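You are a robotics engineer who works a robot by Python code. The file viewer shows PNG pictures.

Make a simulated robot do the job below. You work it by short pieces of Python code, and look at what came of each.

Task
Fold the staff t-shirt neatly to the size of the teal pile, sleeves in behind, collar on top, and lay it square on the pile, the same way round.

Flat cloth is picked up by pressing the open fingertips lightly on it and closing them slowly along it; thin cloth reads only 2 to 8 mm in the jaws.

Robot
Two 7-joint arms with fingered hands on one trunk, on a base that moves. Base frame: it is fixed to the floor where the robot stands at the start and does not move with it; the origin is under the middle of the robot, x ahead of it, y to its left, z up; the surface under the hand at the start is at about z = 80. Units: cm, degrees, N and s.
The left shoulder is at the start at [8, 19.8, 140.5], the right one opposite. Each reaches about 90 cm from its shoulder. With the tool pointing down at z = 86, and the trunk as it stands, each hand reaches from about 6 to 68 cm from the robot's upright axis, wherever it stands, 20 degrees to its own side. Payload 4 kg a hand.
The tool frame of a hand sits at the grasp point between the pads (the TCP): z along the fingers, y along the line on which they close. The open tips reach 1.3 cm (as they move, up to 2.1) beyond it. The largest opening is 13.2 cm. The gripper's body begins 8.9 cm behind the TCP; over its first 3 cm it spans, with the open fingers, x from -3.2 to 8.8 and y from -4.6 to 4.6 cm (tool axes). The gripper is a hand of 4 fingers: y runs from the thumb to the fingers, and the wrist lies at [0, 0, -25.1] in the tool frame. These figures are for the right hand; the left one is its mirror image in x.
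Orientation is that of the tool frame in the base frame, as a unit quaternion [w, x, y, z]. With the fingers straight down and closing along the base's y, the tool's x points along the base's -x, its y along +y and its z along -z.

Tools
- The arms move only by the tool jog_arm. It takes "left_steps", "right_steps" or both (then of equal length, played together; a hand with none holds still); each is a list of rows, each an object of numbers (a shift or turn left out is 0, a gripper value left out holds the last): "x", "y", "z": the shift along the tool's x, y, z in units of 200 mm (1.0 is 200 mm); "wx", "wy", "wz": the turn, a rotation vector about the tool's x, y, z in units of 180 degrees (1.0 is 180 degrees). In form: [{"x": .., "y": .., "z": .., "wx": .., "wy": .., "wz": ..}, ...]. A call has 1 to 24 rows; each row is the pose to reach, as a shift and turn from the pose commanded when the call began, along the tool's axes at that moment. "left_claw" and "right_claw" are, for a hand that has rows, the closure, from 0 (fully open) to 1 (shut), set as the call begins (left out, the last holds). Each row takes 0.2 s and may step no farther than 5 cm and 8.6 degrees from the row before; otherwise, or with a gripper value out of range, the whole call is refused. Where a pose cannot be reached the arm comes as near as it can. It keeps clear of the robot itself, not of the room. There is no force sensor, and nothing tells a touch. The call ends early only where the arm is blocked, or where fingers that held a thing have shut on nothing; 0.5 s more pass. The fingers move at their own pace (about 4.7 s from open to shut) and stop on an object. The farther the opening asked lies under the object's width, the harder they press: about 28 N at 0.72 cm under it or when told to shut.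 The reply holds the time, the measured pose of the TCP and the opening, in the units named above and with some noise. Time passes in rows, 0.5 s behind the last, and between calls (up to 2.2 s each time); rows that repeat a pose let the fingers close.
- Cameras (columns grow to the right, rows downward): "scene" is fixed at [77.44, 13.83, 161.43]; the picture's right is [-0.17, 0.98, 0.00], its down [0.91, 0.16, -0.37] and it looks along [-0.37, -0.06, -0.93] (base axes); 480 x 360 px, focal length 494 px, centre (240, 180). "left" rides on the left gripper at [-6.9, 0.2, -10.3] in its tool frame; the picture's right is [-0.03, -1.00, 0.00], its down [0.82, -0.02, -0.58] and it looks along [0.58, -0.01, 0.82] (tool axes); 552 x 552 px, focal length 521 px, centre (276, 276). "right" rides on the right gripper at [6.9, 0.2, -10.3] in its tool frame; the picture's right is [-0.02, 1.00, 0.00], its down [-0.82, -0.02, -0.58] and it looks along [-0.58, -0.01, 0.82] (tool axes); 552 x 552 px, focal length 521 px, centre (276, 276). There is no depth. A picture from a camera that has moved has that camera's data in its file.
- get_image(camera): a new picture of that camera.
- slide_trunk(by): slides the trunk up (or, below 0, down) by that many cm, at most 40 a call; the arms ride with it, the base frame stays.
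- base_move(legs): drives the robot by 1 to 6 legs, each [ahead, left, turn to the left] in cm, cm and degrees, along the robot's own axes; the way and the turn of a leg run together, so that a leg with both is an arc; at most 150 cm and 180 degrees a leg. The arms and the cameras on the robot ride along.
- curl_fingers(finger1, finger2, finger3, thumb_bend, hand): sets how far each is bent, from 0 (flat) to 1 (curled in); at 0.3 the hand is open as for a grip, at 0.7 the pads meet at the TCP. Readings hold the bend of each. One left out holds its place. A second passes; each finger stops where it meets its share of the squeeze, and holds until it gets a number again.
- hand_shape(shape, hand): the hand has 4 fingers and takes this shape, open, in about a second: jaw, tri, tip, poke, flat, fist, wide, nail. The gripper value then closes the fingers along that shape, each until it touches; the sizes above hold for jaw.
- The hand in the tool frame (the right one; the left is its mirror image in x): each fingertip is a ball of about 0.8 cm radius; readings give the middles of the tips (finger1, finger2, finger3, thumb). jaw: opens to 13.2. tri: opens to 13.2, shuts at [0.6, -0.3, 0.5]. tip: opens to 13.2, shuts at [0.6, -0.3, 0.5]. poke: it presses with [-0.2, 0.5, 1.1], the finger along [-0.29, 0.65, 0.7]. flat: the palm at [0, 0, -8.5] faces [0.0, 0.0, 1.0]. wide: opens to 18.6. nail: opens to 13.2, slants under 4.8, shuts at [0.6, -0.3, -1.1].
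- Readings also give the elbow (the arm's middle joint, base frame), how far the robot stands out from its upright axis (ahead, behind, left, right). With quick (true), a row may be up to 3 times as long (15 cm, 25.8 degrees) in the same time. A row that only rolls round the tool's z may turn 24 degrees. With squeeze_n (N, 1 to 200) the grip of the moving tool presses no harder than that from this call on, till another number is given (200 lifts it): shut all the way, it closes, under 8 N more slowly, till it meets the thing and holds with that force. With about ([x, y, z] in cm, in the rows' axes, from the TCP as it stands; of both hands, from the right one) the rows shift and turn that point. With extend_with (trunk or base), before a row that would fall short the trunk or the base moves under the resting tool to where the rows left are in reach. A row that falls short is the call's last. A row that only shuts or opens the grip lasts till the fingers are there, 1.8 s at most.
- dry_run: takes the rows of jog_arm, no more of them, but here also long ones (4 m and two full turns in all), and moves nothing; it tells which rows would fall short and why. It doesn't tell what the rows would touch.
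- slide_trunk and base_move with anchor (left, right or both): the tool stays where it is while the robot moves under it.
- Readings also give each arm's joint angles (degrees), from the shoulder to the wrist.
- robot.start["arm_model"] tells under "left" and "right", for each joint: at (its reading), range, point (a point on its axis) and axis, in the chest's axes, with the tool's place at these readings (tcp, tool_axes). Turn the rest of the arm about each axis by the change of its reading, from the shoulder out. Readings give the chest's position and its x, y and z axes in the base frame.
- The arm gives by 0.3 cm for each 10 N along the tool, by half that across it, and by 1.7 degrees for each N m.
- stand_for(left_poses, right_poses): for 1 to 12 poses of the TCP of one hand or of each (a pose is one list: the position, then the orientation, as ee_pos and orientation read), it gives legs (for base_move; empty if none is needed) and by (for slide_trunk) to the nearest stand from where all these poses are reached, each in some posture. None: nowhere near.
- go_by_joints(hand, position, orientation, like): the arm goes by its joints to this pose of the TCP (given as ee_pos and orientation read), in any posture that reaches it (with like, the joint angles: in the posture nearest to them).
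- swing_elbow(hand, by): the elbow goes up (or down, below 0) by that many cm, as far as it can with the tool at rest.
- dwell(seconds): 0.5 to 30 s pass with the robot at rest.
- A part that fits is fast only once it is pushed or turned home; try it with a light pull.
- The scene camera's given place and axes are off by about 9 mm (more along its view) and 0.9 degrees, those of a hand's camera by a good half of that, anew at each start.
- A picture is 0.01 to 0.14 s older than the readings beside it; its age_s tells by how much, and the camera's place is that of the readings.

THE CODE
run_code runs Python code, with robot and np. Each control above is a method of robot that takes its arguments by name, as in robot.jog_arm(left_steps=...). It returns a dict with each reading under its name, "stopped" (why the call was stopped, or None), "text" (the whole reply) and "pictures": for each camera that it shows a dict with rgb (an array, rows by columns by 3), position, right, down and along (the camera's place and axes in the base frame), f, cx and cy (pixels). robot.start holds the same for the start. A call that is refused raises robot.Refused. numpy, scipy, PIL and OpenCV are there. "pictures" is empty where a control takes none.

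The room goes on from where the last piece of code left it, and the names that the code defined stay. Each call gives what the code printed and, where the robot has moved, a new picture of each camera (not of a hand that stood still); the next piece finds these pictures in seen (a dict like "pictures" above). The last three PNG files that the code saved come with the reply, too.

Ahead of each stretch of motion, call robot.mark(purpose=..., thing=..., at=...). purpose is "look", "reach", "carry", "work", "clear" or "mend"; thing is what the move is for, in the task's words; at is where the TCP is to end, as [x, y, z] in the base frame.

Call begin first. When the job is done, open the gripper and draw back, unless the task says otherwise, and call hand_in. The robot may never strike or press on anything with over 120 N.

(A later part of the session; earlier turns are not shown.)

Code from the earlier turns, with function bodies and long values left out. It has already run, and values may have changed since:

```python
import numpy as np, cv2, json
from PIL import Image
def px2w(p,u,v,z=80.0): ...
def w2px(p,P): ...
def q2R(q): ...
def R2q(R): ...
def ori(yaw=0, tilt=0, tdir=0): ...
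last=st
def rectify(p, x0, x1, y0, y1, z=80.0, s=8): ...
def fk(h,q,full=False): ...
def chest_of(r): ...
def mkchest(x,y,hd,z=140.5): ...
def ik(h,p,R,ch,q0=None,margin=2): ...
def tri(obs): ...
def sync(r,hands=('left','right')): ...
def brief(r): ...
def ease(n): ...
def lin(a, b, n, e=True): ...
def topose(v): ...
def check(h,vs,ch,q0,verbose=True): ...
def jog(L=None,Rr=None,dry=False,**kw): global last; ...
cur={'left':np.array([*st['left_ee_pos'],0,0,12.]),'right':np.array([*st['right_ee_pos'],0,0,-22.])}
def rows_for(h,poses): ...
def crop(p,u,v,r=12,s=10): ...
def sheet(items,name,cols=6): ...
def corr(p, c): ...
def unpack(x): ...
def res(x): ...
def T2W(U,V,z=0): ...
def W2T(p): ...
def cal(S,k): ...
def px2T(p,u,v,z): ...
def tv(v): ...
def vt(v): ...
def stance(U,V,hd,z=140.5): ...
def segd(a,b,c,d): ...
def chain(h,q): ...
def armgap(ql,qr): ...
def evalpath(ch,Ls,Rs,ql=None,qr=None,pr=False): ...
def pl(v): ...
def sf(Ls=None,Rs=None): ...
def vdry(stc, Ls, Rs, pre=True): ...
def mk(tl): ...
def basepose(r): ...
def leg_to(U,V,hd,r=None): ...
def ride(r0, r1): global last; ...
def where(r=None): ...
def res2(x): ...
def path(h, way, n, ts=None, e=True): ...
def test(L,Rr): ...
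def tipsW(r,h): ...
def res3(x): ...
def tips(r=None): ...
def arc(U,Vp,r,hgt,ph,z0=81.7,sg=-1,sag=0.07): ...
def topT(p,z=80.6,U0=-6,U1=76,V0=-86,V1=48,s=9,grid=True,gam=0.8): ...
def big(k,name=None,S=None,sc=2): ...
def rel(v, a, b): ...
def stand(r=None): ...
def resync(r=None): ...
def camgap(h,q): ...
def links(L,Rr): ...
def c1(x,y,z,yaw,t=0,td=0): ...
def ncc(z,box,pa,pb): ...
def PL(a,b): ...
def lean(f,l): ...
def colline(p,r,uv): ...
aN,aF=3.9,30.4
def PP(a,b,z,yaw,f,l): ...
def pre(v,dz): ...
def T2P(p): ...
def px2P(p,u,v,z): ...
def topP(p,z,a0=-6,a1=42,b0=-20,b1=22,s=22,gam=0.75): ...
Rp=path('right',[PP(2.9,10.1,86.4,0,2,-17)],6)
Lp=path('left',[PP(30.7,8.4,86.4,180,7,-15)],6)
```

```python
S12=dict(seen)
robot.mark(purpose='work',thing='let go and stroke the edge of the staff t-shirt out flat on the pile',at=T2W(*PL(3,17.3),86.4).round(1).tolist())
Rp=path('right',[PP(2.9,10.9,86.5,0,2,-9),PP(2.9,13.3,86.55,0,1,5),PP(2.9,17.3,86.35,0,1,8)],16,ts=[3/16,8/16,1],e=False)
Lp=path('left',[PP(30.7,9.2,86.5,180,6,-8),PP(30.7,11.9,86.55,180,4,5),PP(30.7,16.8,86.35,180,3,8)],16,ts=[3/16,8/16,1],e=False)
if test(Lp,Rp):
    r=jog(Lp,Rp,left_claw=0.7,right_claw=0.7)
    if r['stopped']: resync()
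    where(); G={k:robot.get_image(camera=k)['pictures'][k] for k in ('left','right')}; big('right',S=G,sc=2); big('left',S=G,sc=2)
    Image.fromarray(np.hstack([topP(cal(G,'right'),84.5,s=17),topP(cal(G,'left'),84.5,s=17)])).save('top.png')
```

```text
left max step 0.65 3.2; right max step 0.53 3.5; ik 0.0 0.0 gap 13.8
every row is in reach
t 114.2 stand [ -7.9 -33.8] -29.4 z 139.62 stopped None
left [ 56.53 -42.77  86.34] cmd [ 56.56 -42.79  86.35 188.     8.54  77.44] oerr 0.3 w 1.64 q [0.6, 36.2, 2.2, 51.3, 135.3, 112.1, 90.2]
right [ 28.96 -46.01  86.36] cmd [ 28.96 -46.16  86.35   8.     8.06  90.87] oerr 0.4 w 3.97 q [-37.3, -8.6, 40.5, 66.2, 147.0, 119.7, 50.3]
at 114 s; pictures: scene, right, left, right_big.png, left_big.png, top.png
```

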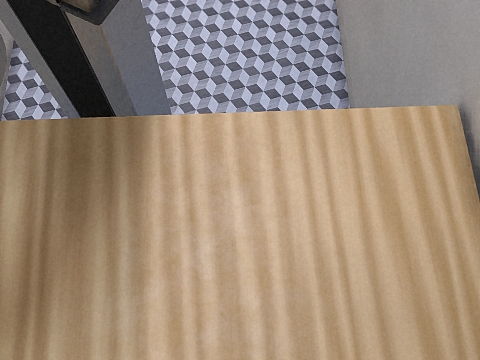

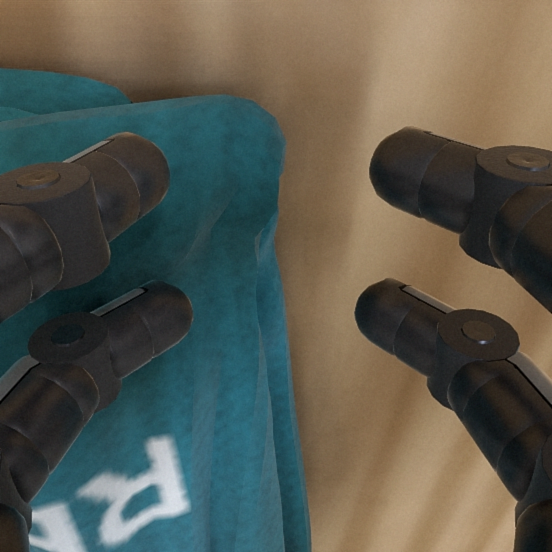

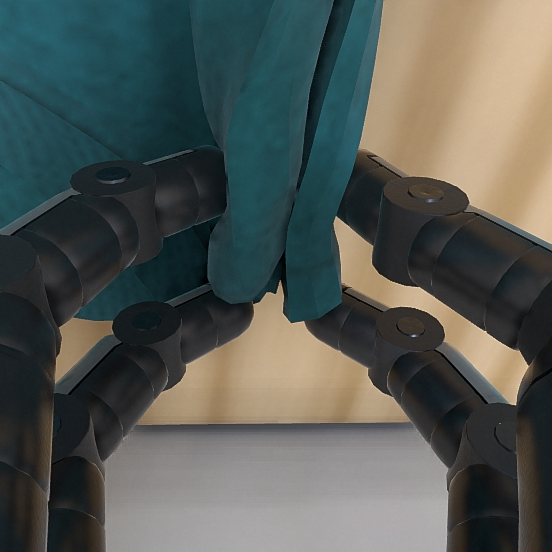

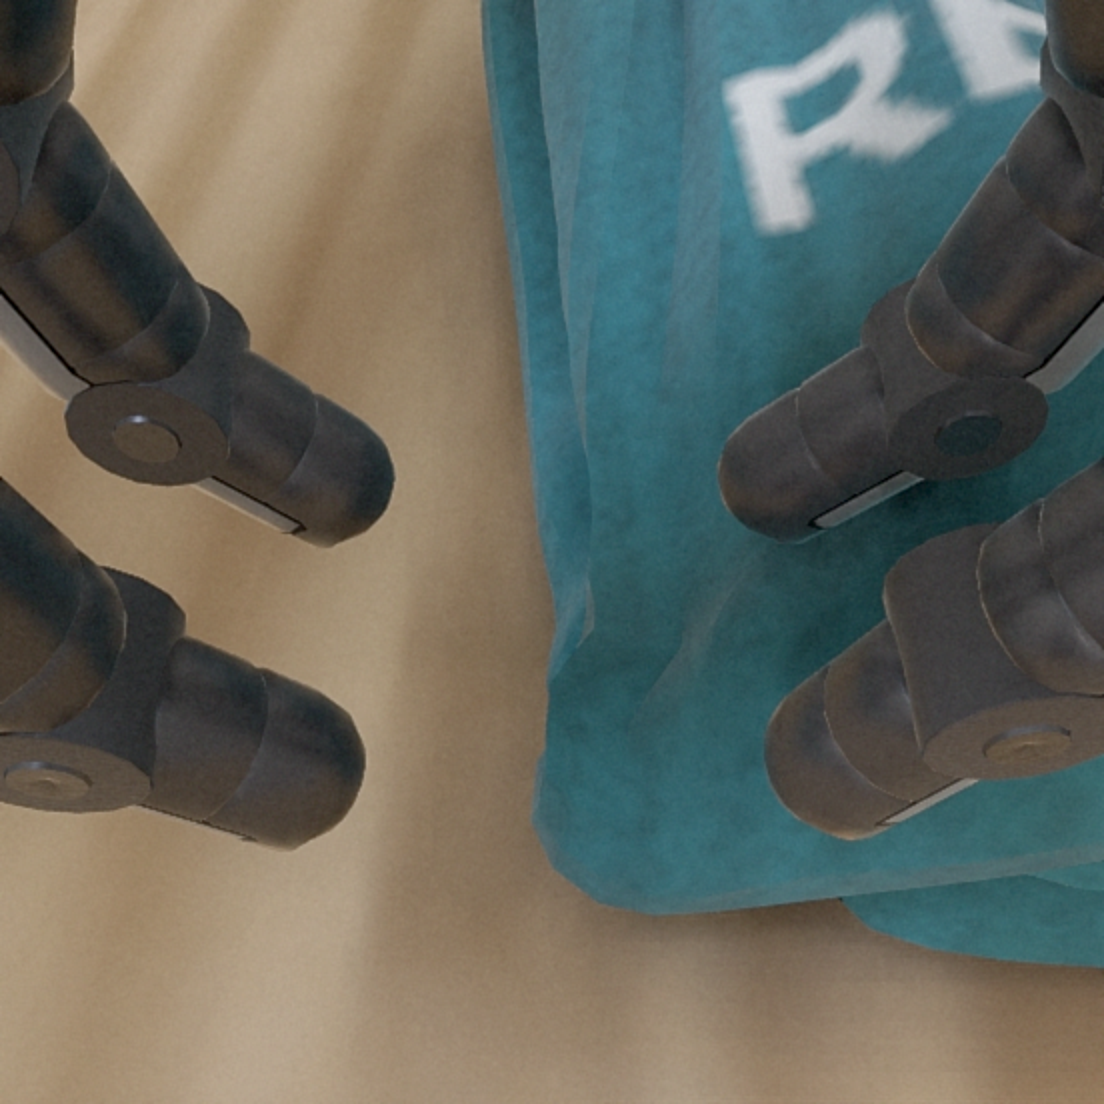

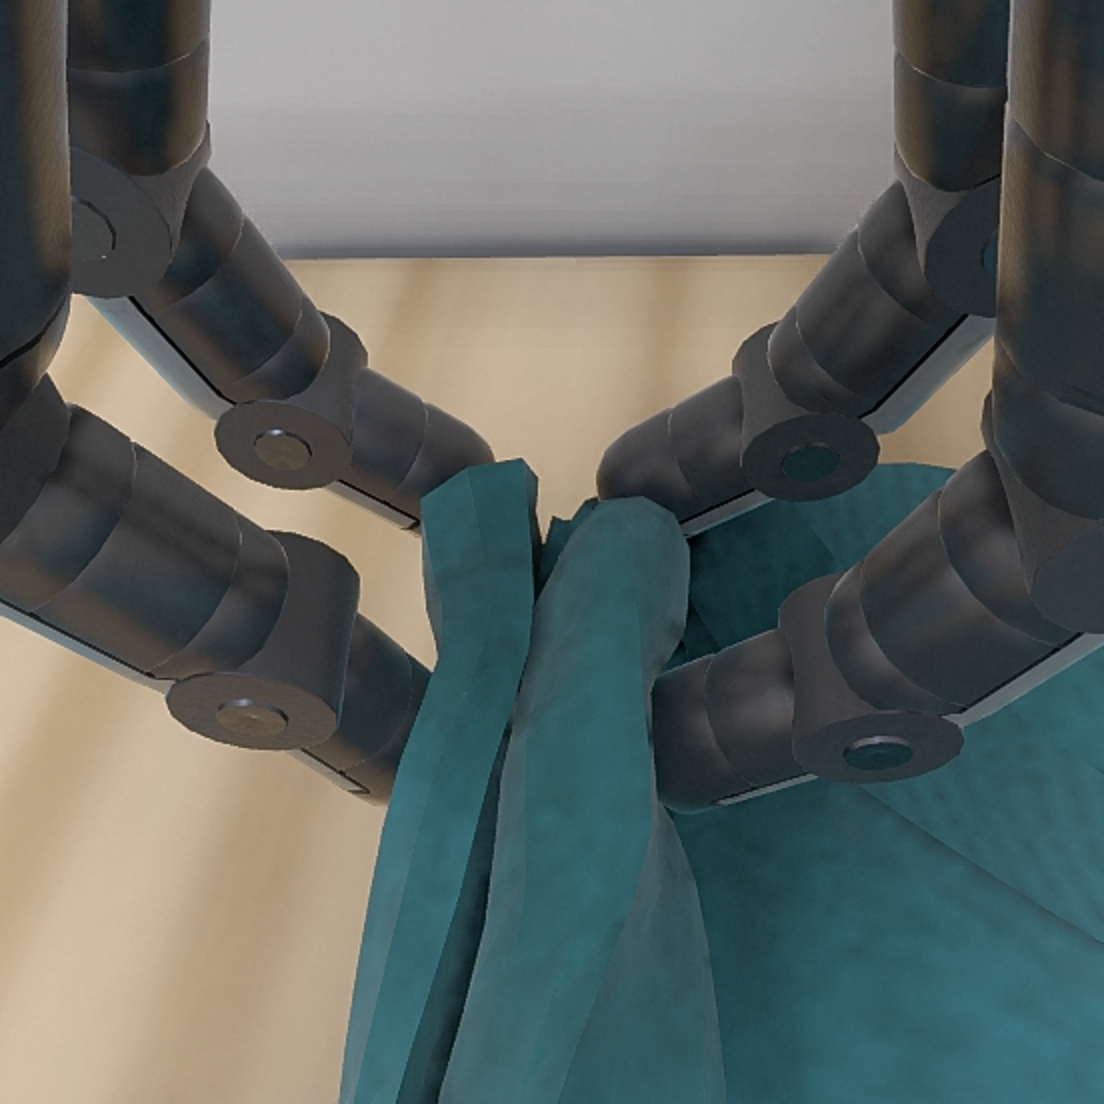

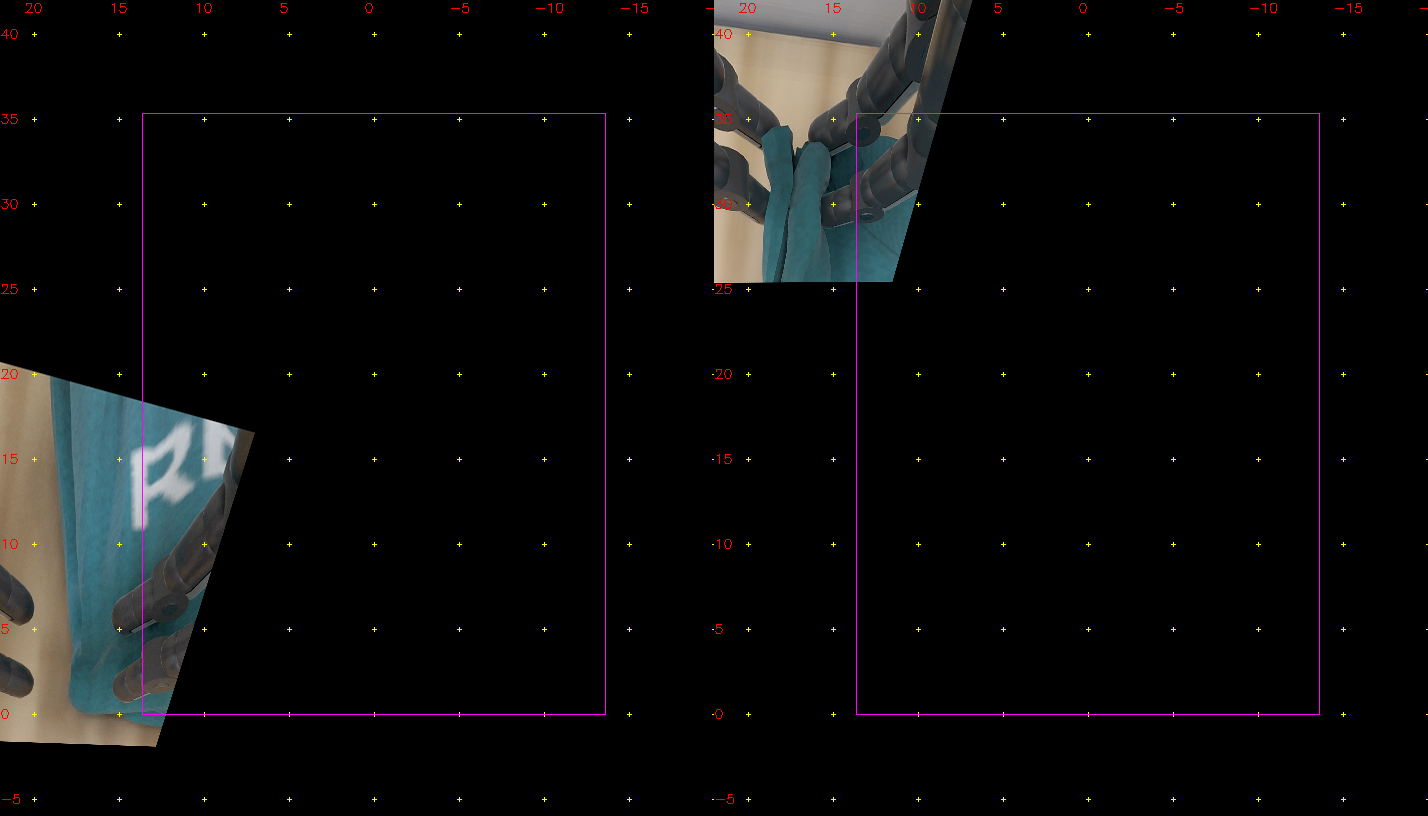

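```python
S13=dict(seen)
print(last['text'])
r=robot.get_image(camera='left'); print(r['text'][:600])
for h in ('left','right'): print(h,[T2P(W2T(t)).tolist() for t in tipsW(last,h)])
```

```text
clock: 114.2
left_ee_pos: [98.48, -27.07, 86.34]
left_orientation: [-0.071, 0.981, 0.177, 0.013]
left_gripper_width: 1.64
left_shape: jaw
left_bend: [0.65, 0.67, 0.66, 0.65]
left_fingertips: [[-1.74, 1.67, 0.47], [1.79, 1.42, 0.4], [1.81, -1.5, 0.4], [-1.81, -1.71, 0.64]]
left_joint angles: [0.6, 36.2, 2.2, 51.3, 135.3, 112.1, 90.2]
left_elbow: [68.9, -22.1, 115.2]
right_ee_pos: [72.24, -36.13, 86.36]
right_orientation: [-0.004, -0.175, 0.982, 0.067]
right_gripper_width: 3.97
right_shape: jaw
right_bend: [0.58, 0.58, 0.58, 0.58]
right_fingertips: [[1.73, 2.78, 0.48], [-1.8, 2.86, 0.48], [-1.81, -2.78, 0.54], [1.79, -2.79, 0.54]]
right_joint angles: [-37.3, -8.6, 40.5, 66.2, 147.0, 119.7, 50.3]
right_elbow: [43.9, -50.0, 110.7]
left joints allow a turn about the tool's z of: [270.0, -80.0]
right joints allow a turn about the tool's z of: [120.0, -230.0]
trunk travel left (down, up): [-80.6, 3.4]
robot x, y, heading: [33.24, -32.19, -17.2]
stands out: [68.0, 28.0, 30.0, 29.0]
chest position: [33.6, -32.07, 139.62]
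chest axes: [[0.9559, -0.2936, -0.0024], [0.2936, 0.9559, -0.0006], [0.0025, -0.0001, 1.0]]
taken
left [[29.0, 15.2, 85.6], [32.5, 15.5, 85.8], [32.5, 18.4, 86.2], [28.9, 18.6, 85.8]]
right [[1.2, 20.3, 86.2], [4.7, 20.3, 86.3], [4.7, 14.8, 85.5], [1.1, 14.8, 85.4]]
at 114 s; pictures: none, as the robot has not moved
```

```python
robot.mark(purpose='look',thing='how the staff t-shirt lies on the teal pile',at=T2W(*PL(-1,8),102).round(1).tolist())
Rp=path('right',[PP(2.3,16.5,90,0,0,3),PP(-1,8,102,0,-3,-12)],11,ts=[0.25,1])
if test(None,Rp):
    r=jog(None,Rp)
    if r['stopped']: resync()
    where(); G={k:robot.get_image(camera=k)['pictures'][k] for k in ('left','right')}; big('right',S=G,sc=2.4)
    Image.fromarray(topP(cal(G,'right'),84.7,s=24)).save('top.png')
```

```text
right max step 2.23 2.3; ik 0 0.0 gap 14.6
every row is in reach
t 117.1 stand [ -8.  -33.8] -29.4 z 139.64 stopped None
left [ 56.51 -42.79  86.34] cmd [ 56.56 -42.79  86.35 188.     8.54  77.44] oerr 0.2 w 1.64 q [0.6, 36.8, 1.0, 52.0, 135.3, 112.2, 90.1]
right [ 26.38 -55.83 102.  ] cmd [ 26.4  -55.92 102.     8.    12.37 -96.04] oerr 0.3 w 4.0 q [-36.0, -27.1, 83.2, 56.4, 103.2, 152.3, 19.6]
at 117 s; pictures: scene, right, right_big.png, top.png
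```

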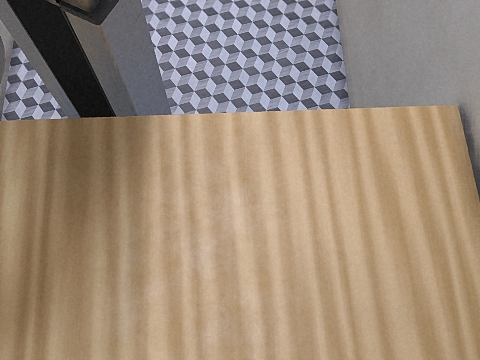

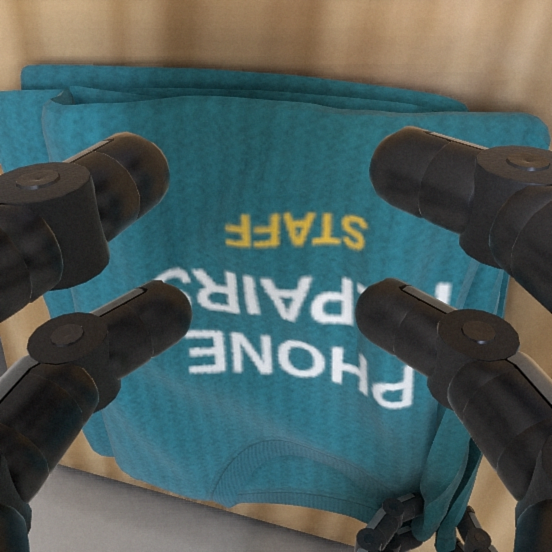

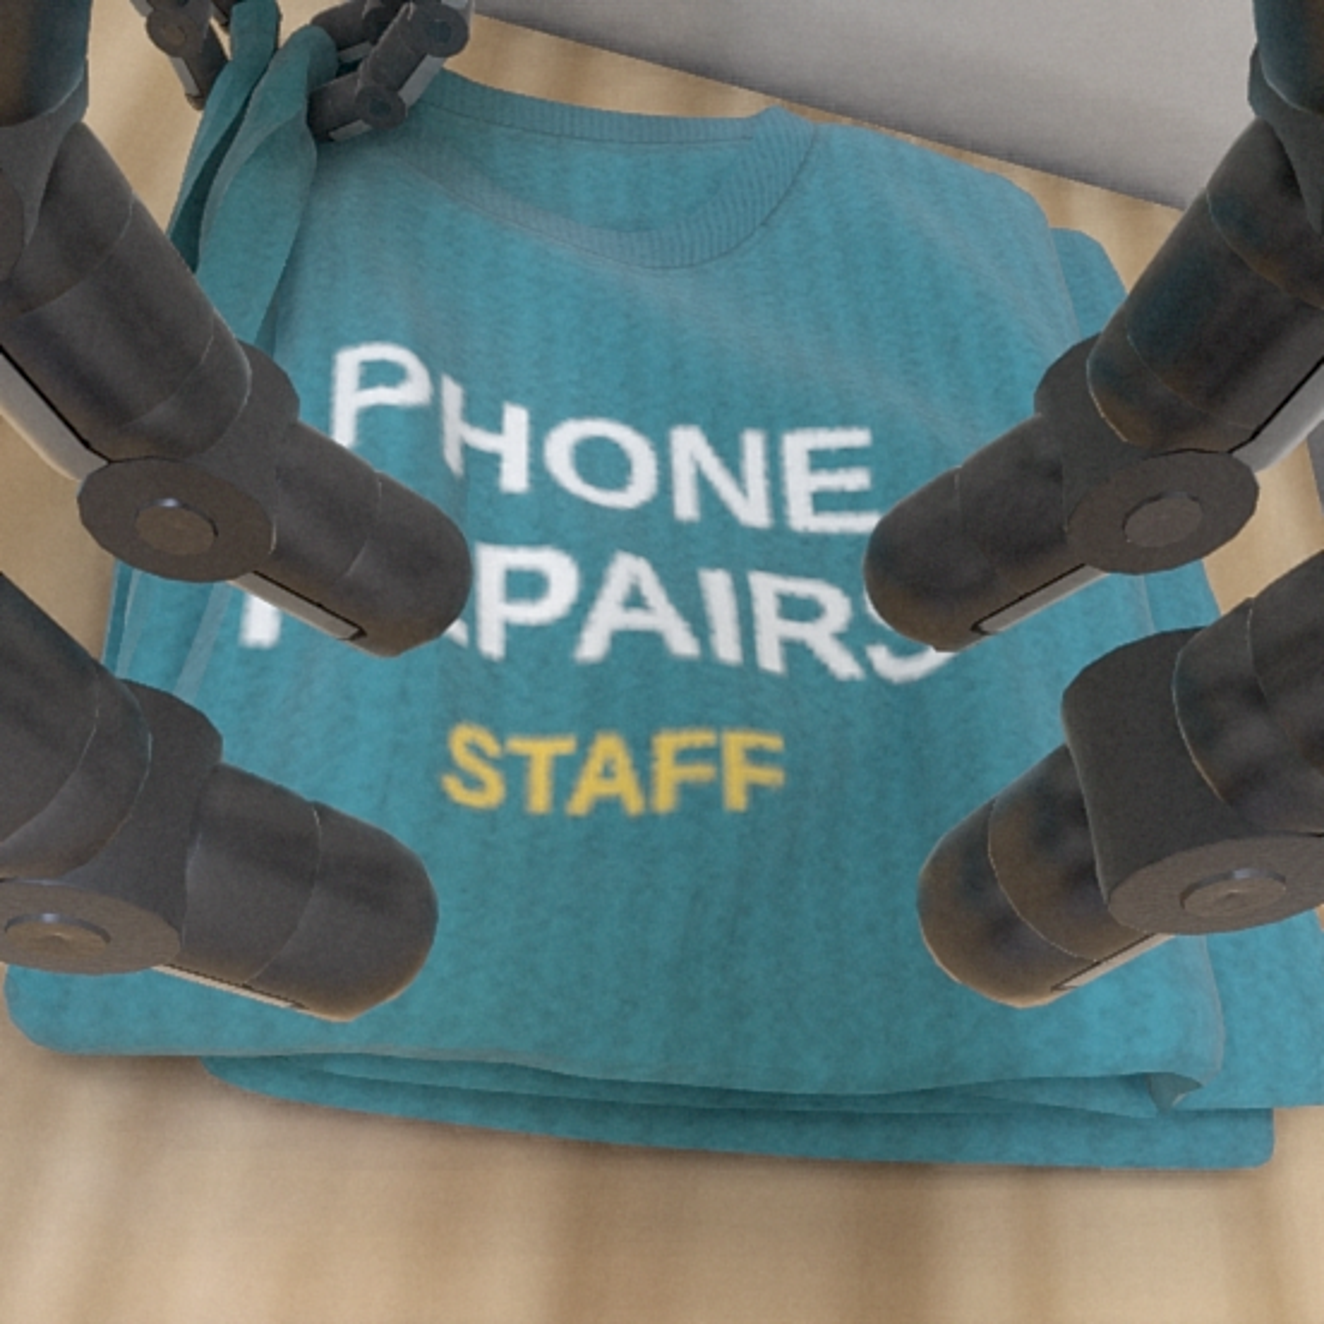

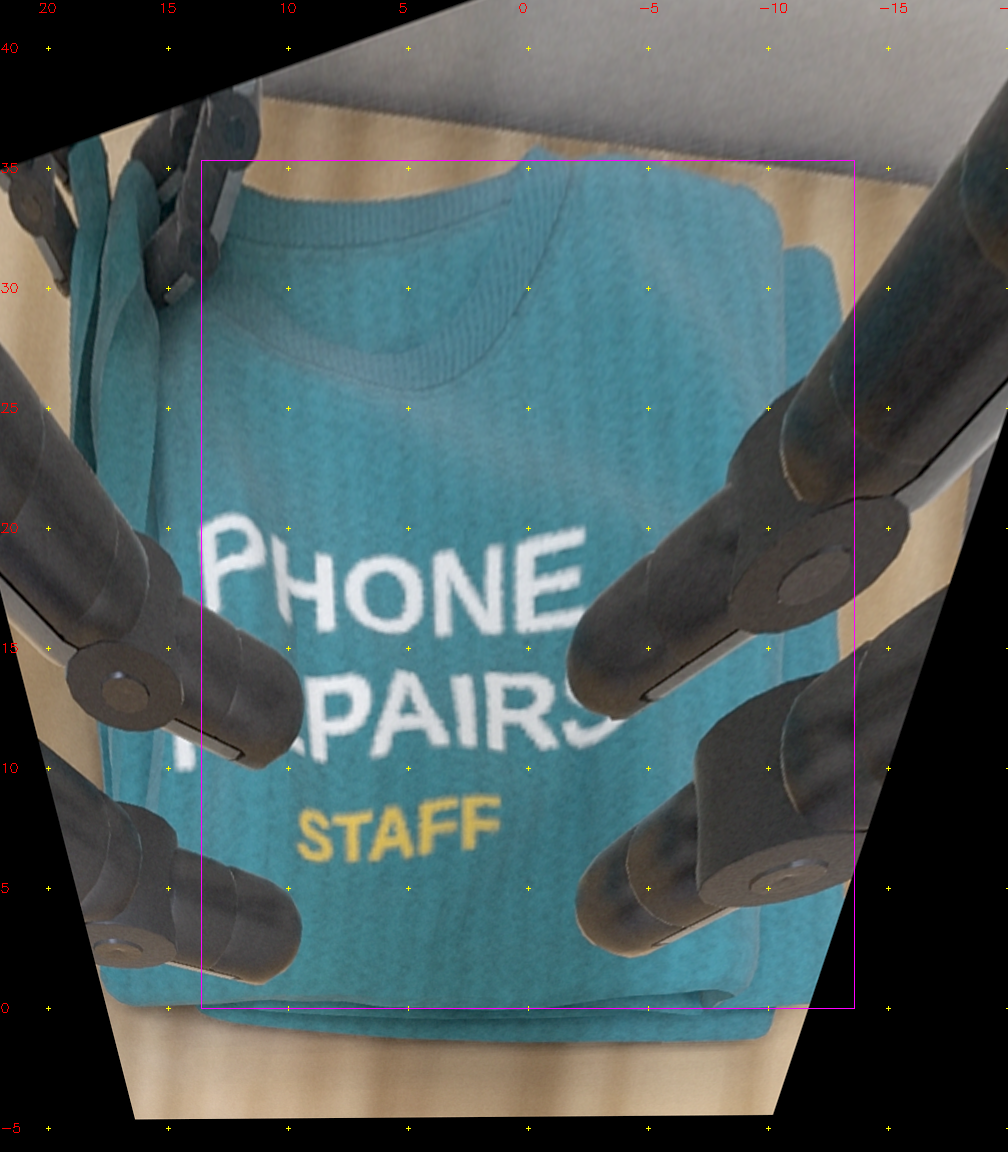

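```python
S14=dict(seen)
robot.mark(purpose='mend',thing='let go of the far corner of the staff t-shirt',at=T2W(*PL(30.7,18.7),86.8).round(1).tolist())
Lp=path('left',[PP(30.7,18.5,86.8,180,3,8)],7,e=False)
if test(Lp,None):
    r=jog(Lp,None,left_claw=0.63)
    if r['stopped']: resync()
    where(); print(r['left_fingertips']); G={k:robot.get_image(camera=k)['pictures'][k] for k in ('left','right')}; big('right',S=G,sc=2); big('left',S=G,sc=2)
```

```text
left max step 0.25 0.0; ik 0.0 0 gap 19.8
every row is in reach
t 118.8 stand [ -7.9 -33.8] -29.4 z 139.64 stopped None
left [ 56.3  -41.06  86.84] cmd [ 56.33 -41.11  86.8  188.     8.54  77.44] oerr 0.2 w 4.74 q [2.2, 33.1, 3.2, 56.1, 133.3, 115.7, 86.3]
right [ 26.43 -55.79 102.06] cmd [ 26.4  -55.92 102.     8.    12.37 -96.04] oerr 0.2 w 4.0 q [-36.1, -27.0, 83.3, 56.2, 103.0, 152.4, 19.5]
[[-1.83, 3.29, 0.47], [1.85, 3.21, 0.55], [1.81, -3.12, 0.55], [-1.84, -3.18, 0.54]]
at 119 s; pictures: scene, left, right_big.png, left_big.png
```

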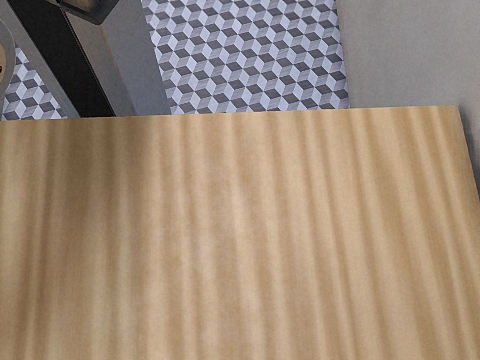

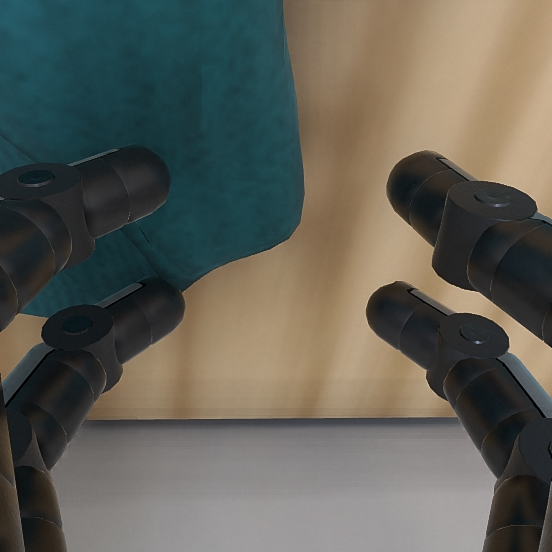

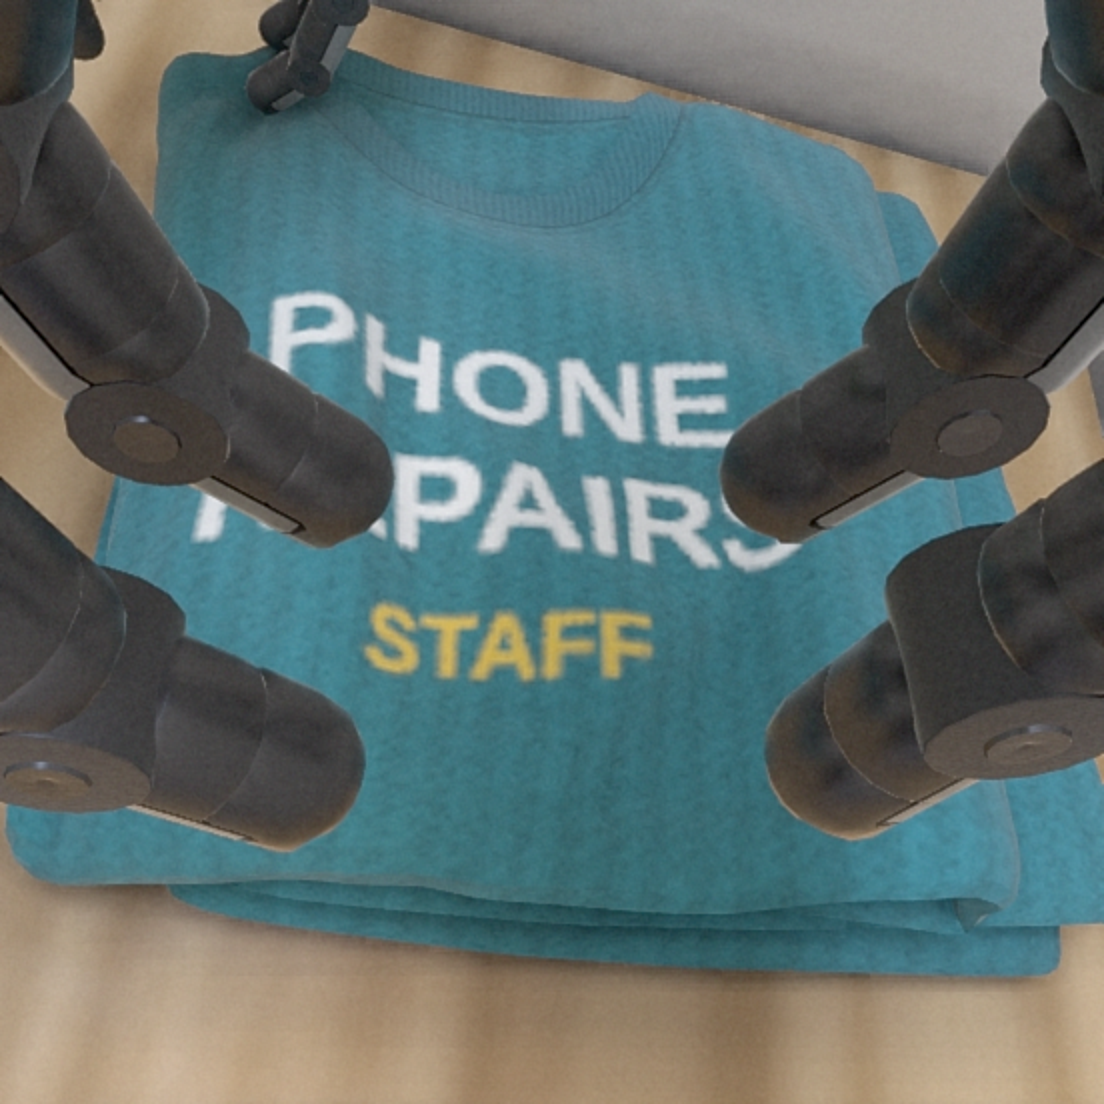

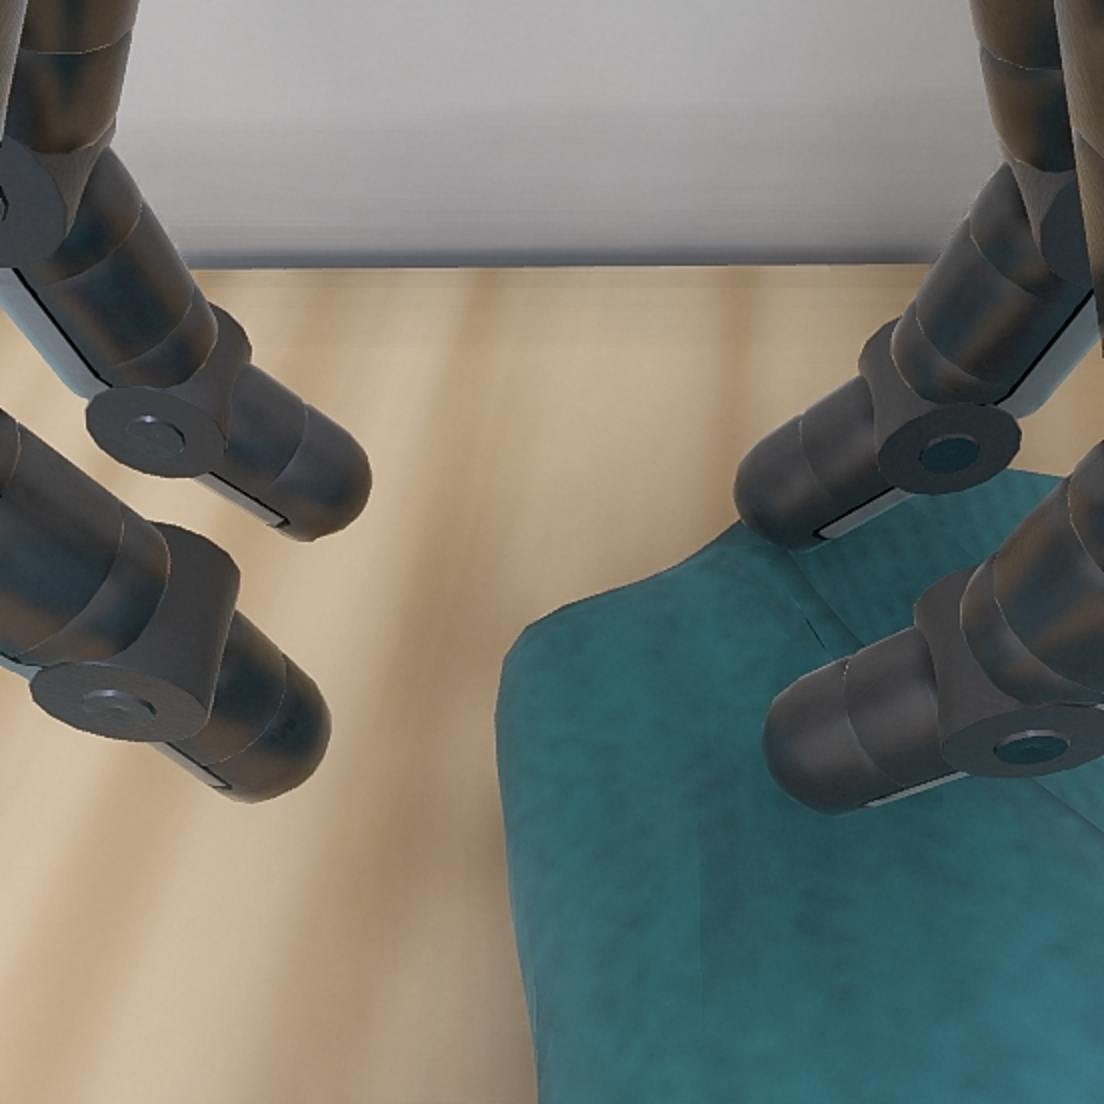

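```python
S15=dict(G); R_=cal(S15,'right'); L_=cal(S15,'left')
Image.fromarray(topP(R_,84.8,s=24,b1=24)).save('top.png')
print('far-left corner',T2P(W2T(tri([(L_,(291,237)),(R_,(462,524))])[0])),tri([(L_,(291,237)),(R_,(462,524))])[1])
print('near-left corner',T2P(W2T(tri([(cal(S13,'right'),(268,112)),(R_,(538,120))])[0])))
for z in (84.3,85.3): print(z,'right edge',[px2P(R_,u,v,z).tolist() for u,v in [(55,99),(43,110),(47,160),(72,292),(103,425),(115,460),(135,479)]])
print('pile right edge',[px2P(R_,u,v,83.2).tolist() for u,v in [(3,170),(46,292),(85,432),(100,454)]])
```

```text
far-left corner [31.1 19.  85.4] [0.12, 0.12]
near-left corner [ 1.3 17.9 81.5]
84.3 right edge [[0.6, -8.6, 84.3], [1.3, -9.6, 84.3], [4.3, -10.2, 84.3], [14.2, -10.9, 84.3], [28.1, -11.3, 84.3], [32.7, -11.0, 84.3], [35.0, -9.4, 84.3]]
85.3 right edge [[0.3, -7.9, 85.3], [1.0, -8.9, 85.3], [3.9, -9.4, 85.3], [13.5, -10.1, 85.3], [26.9, -10.5, 85.3], [31.2, -10.2, 85.3], [33.4, -8.7, 85.3]]
pile right edge [[5.7, -14.5, 83.2], [15.4, -14.0, 83.2], [31.0, -14.2, 83.2], [33.8, -13.3, 83.2]]
at 119 s; pictures: top.png
```

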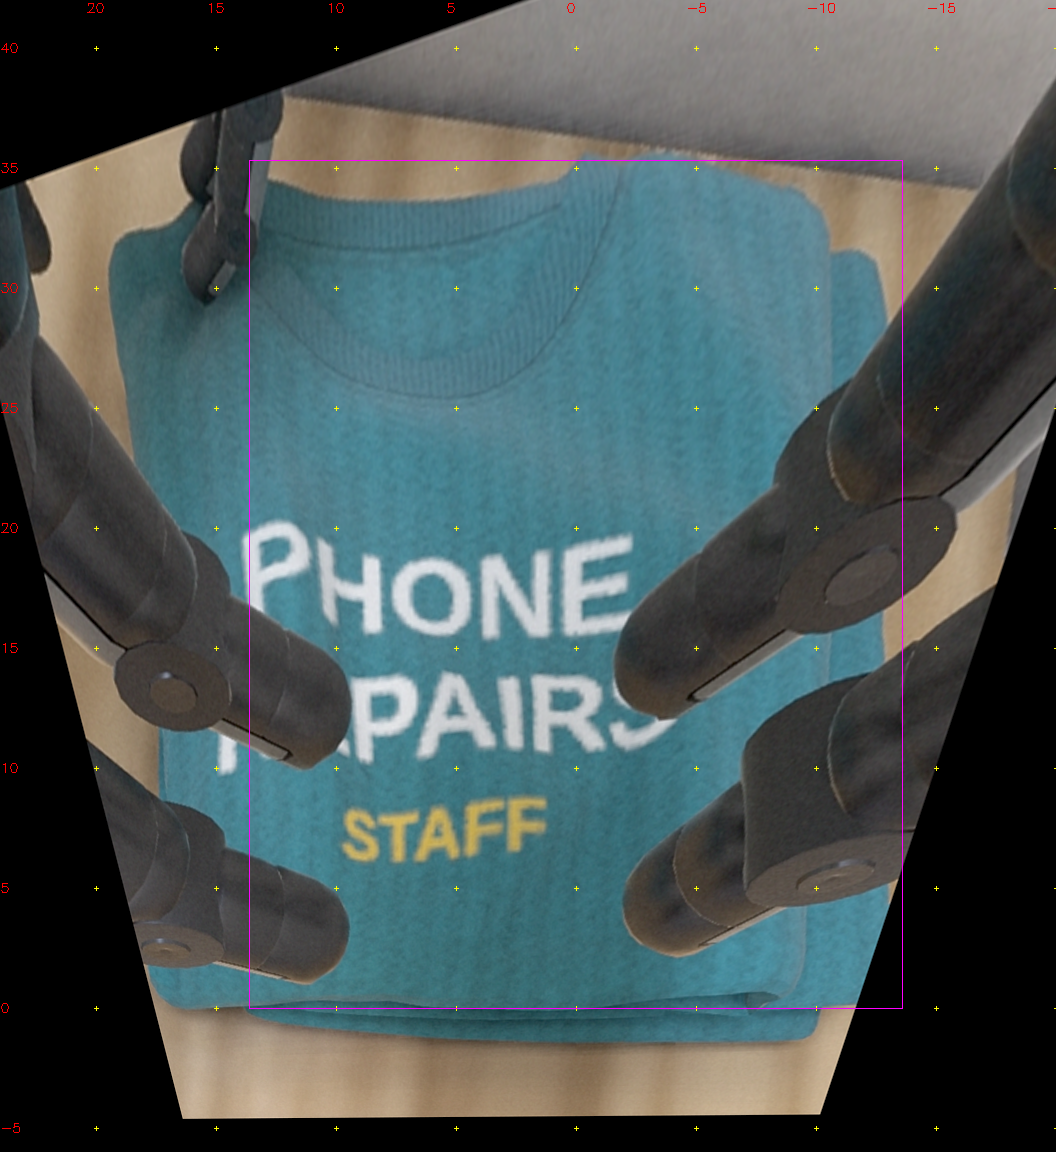

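```python
def mk2(aF_,fF,lF):
    Ls=[PP(aF_,-8.0,85.1,180,fF,lF),PP(aF_,-6.2,85.1,180,fF,lF+3),PP(aF_,-10.8,86,180,fF,0),PP(aF_,-12.6,85.4,180,fF,-2)]
    Rs=[PP(6,-7.5,85.1,0,5,7),PP(6,-5.9,85.1,0,5,10),PP(6,-10.2,86,0,5,-1),PP(6,-11.8,85.4,0,5,-3)]
    return Ls,Rs
QL2=np.array([-10,50,10,40,140,100,110.]); QR2=np.array([-15,0,50,60,130,130,20.])
for aF_,fF,lF in ((27,8,6),(27,12,6),(25,8,6)):
    Ls,Rs=mk2(aF_,fF,lF); print(aF_,fF,lF)
    for stc in [(-7.9,-33.8,-29.4,122),(-7.4,-37,-30,122),(-7.4,-40,-30,122),(-7.4,-40,-30,127),(-9.7,-38,-40,122),(-9.7,-41,-40,126)]:
        print('  ',stc,[float(a) for a in evalpath(stance(*stc),Ls,Rs,QL2,QR2)])
```

```text
27 8 6
   (-7.9, -33.8, -29.4, 122) [7.1, 0.0, 16.0]
   (-7.4, -37, -30, 122) [2.6, 0.0, 15.7]
   (-7.4, -40, -30, 122) [0.0, 0.0, 15.2]
   (-7.4, -40, -30, 127) [1.0, 0.0, 15.3]
   (-9.7, -38, -40, 122) [0.0, 0.0, 14.9]
   (-9.7, -41, -40, 126) [0.0, 0.0, 14.4]
27 12 6
   (-7.9, -33.8, -29.4, 122) [5.8, 0.0, 14.8]
   (-7.4, -37, -30, 122) [1.3, 0.0, 14.4]
   (-7.4, -40, -30, 122) [0.0, 0.0, 13.9]
   (-7.4, -40, -30, 127) [0.0, 0.0, 14.0]
   (-9.7, -38, -40, 122) [0.0, 0.0, 13.8]
   (-9.7, -41, -40, 126) [0.0, 0.0, 13.4]
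25 8 6
   (-7.9, -33.8, -29.4, 122) [5.5, 0.0, 14.6]
   (-7.4, -37, -30, 122) [0.9, 0.0, 14.2]
   (-7.4, -40, -30, 122) [0.0, 0.0, 13.8]
   (-7.4, -40, -30, 127) [0.0, 0.0, 13.8]
   (-9.7, -38, -40, 122) [0.0, 0.0, 13.6]
   (-9.7, -41, -40, 126) [0.0, 0.0, 13.2]
at 119 s; pictures: none, as the robot has not moved
```

```python
E3=(-9.7,-38,-40); A=stand()[:3]; dz=last['chest position'][2]-122
def pre3(v): w=list(rel(v,E3,A)); w[2]+=dz; return tuple(w)
Lg=pre3(PP(26.3,-7.5,89.5,180,8,6)); Rg=pre3(PP(5.3,-7.3,89.5,0,4,6)); print(np.round(Lg,1),np.round(Rg,1))
v=vt(cur['left'])
Lp=path('left',[(v[0],v[1]-0.5,91,v[3]+1,v[4],v[5]),Lg],13,ts=[0.2,1]); Rp=path('right',[Rg],13)
if test(Lp,Rp):
    robot.mark(purpose='mend',thing='reach the right edge of the staff t-shirt to draw it square onto the pile',at=T2W(*PL(6,-7.5),85.1).round(1).tolist())
    r=jog(Lp,Rp)
    if r['stopped']: resync()
    where(); S16=dict(r['pictures'])
    if not r['stopped']:
        r0=last; r=robot.base_move(legs=[leg_to(*E3)]); ride(r0,r); where(); S17=dict(r['pictures']); print(S16.keys(),S17.keys())
        if not S17: S17={k:robot.get_image(camera=k)['pictures'][k] for k in ('left','right')}
    if not r['stopped']:
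        r0=last; r=robot.slide_trunk(by=122-last['chest position'][2]); ride(r0,r); where()
```

```text
[ 61.7 -50.8 107.1 198.6  10.   55.5] [ 41.7 -57.3 107.1  18.6   7.2  74.9]
left max step 2.3 1.4; right max step 1.56 2.1; ik 0.0 0.0 gap 14.8
every row is in reach
t 122.5 stand [ -7.8 -33.9] -29.4 z 139.64 stopped None
left [ 61.64 -50.68 107.14] cmd [ 61.66 -50.76 107.14 198.59  10.    55.46] oerr 0.2 w 4.77 q [-4.4, 55.0, 8.8, 44.9, 117.0, 138.0, 86.7]
right [ 41.75 -57.18 107.14] cmd [ 41.7  -57.27 107.14  18.59   7.21  74.9 ] oerr 0.2 w 4.0 q [-23.7, 18.2, 58.3, 37.2, 127.9, 147.3, 9.1]
t 124.3 stand [-10.  -38.5] -40.0 z 139.64 stopped None
left [ 55.28 -67.58 107.19] cmd [ 55.28 -67.58 107.19 188.04  10.    44.91] oerr 0.2 w 4.77 q [-4.3, 55.0, 8.8, 44.9, 116.9, 138.1, 86.6]
right [ 34.52 -70.34 107.17] cmd [ 34.52 -70.34 107.17   8.04   7.21  64.35] oerr 0.1 w 4.0 q [-23.7, 18.2, 58.4, 37.2, 127.9, 147.4, 9.1]
dict_keys([]) dict_keys([])
t 127.0 stand [ -9.8 -38. ] -39.9 z 122.12 stopped None
left [ 55.39 -67.2   89.6 ] cmd [ 55.39 -67.2   89.6  188.07  10.    44.94] oerr 0.2 w 4.77 q [-4.4, 55.3, 7.9, 45.5, 116.9, 138.1, 86.6]
right [ 34.64 -70.03  89.57] cmd [ 34.64 -70.03  89.57   8.07   7.21  64.38] oerr 0.3 w 4.0 q [-23.6, 18.4, 57.9, 37.5, 127.9, 147.3, 9.0]
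at 127 s; pictures: scene, right, left
```

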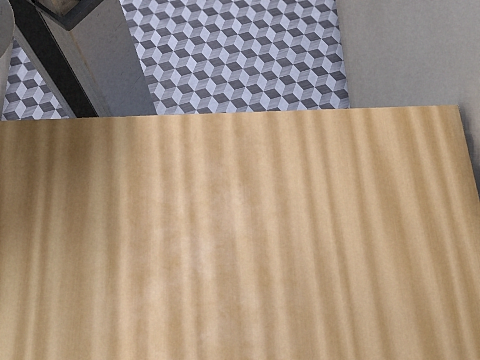

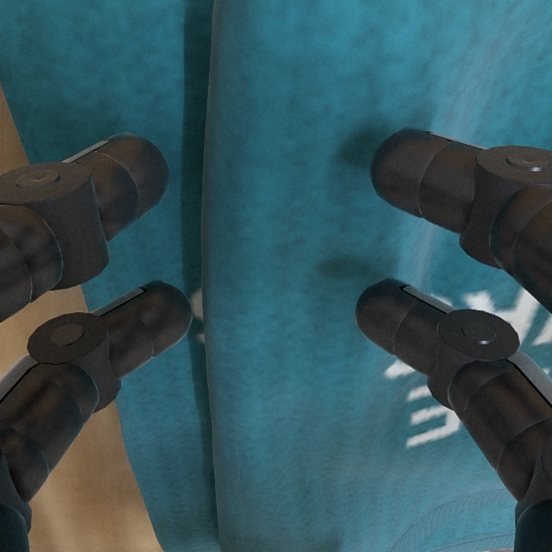

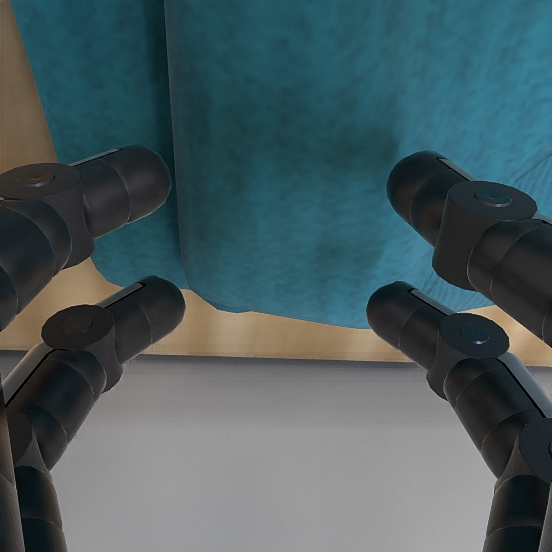

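```python
S18=dict(seen); R_=cal(S18,'right'); L_=cal(S18,'left')
for z in (84,85,86): print(z,'near',[px2P(R_,u,v,z).tolist() for u,v in [(214,0),(202,200),(204,300),(219,540)]],'far',[px2P(L_,u,v,z).tolist() for u,v in [(165,0),(175,170),(184,282),(235,311),(366,328)]])
print('pile edge',[px2P(R_,u,v,83.2).tolist() for u,v in [(0,82),(85,300),(160,548)]],[px2P(L_,u,v,83.2).tolist() for u,v in [(15,0),(57,160),(100,275)]])
big('right',S=S17,sc=2); big('left',S=S18,sc=2)
def hmap(pa,pb,pts,zs=np.arange(83,88.5,0.2),r=1.6):
    out=[]
    for a,b in pts:
        best=[]
        for z in zs:
            x=topP(pa,z,a-r,a+r,b-r,b+r,s=10)[...,:].astype(float); y=topP(pb,z,a-r,a+r,b-r,b+r,s=10).astype(float)
            best.append(0)
        out.append(0)
    return out
Image.fromarray(np.hstack([topP(cal(S17,'right'),85.2,s=17),topP(cal(S17,'left'),85.2,s=17)])).save('top.png')
```

```text
84 near [[1.3, -8.0, 84.0], [6.9, -8.9, 84.0], [11.1, -9.2, 84.0], [30.0, -10.2, 84.0]] far [[22.0, -9.7, 84.0], [27.1, -10.0, 84.0], [32.2, -10.1, 84.0], [34.1, -8.2, 84.0], [35.6, -2.3, 84.0]]
85 near [[1.1, -8.0, 85.0], [6.3, -8.8, 85.0], [10.2, -9.1, 85.0], [27.8, -10.0, 85.0]] far [[21.7, -9.7, 85.0], [26.5, -9.9, 85.0], [31.3, -10.0, 85.0], [33.0, -8.2, 85.0], [34.4, -2.7, 85.0]]
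86 near [[0.9, -8.0, 86.0], [5.7, -8.7, 86.0], [9.4, -9.0, 86.0], [25.7, -9.9, 86.0]] far [[21.4, -9.6, 86.0], [25.8, -9.8, 86.0], [30.3, -9.9, 86.0], [31.9, -8.2, 86.0], [33.2, -3.1, 86.0]]
pile edge [[3.3, -14.1, 83.2], [11.4, -13.7, 83.2], [32.0, -14.0, 83.2]] [[22.3, -13.8, 83.2], [27.1, -13.9, 83.2], [32.4, -13.5, 83.2]]
at 127 s; pictures: right_big.png, left_big.png, top.png
```

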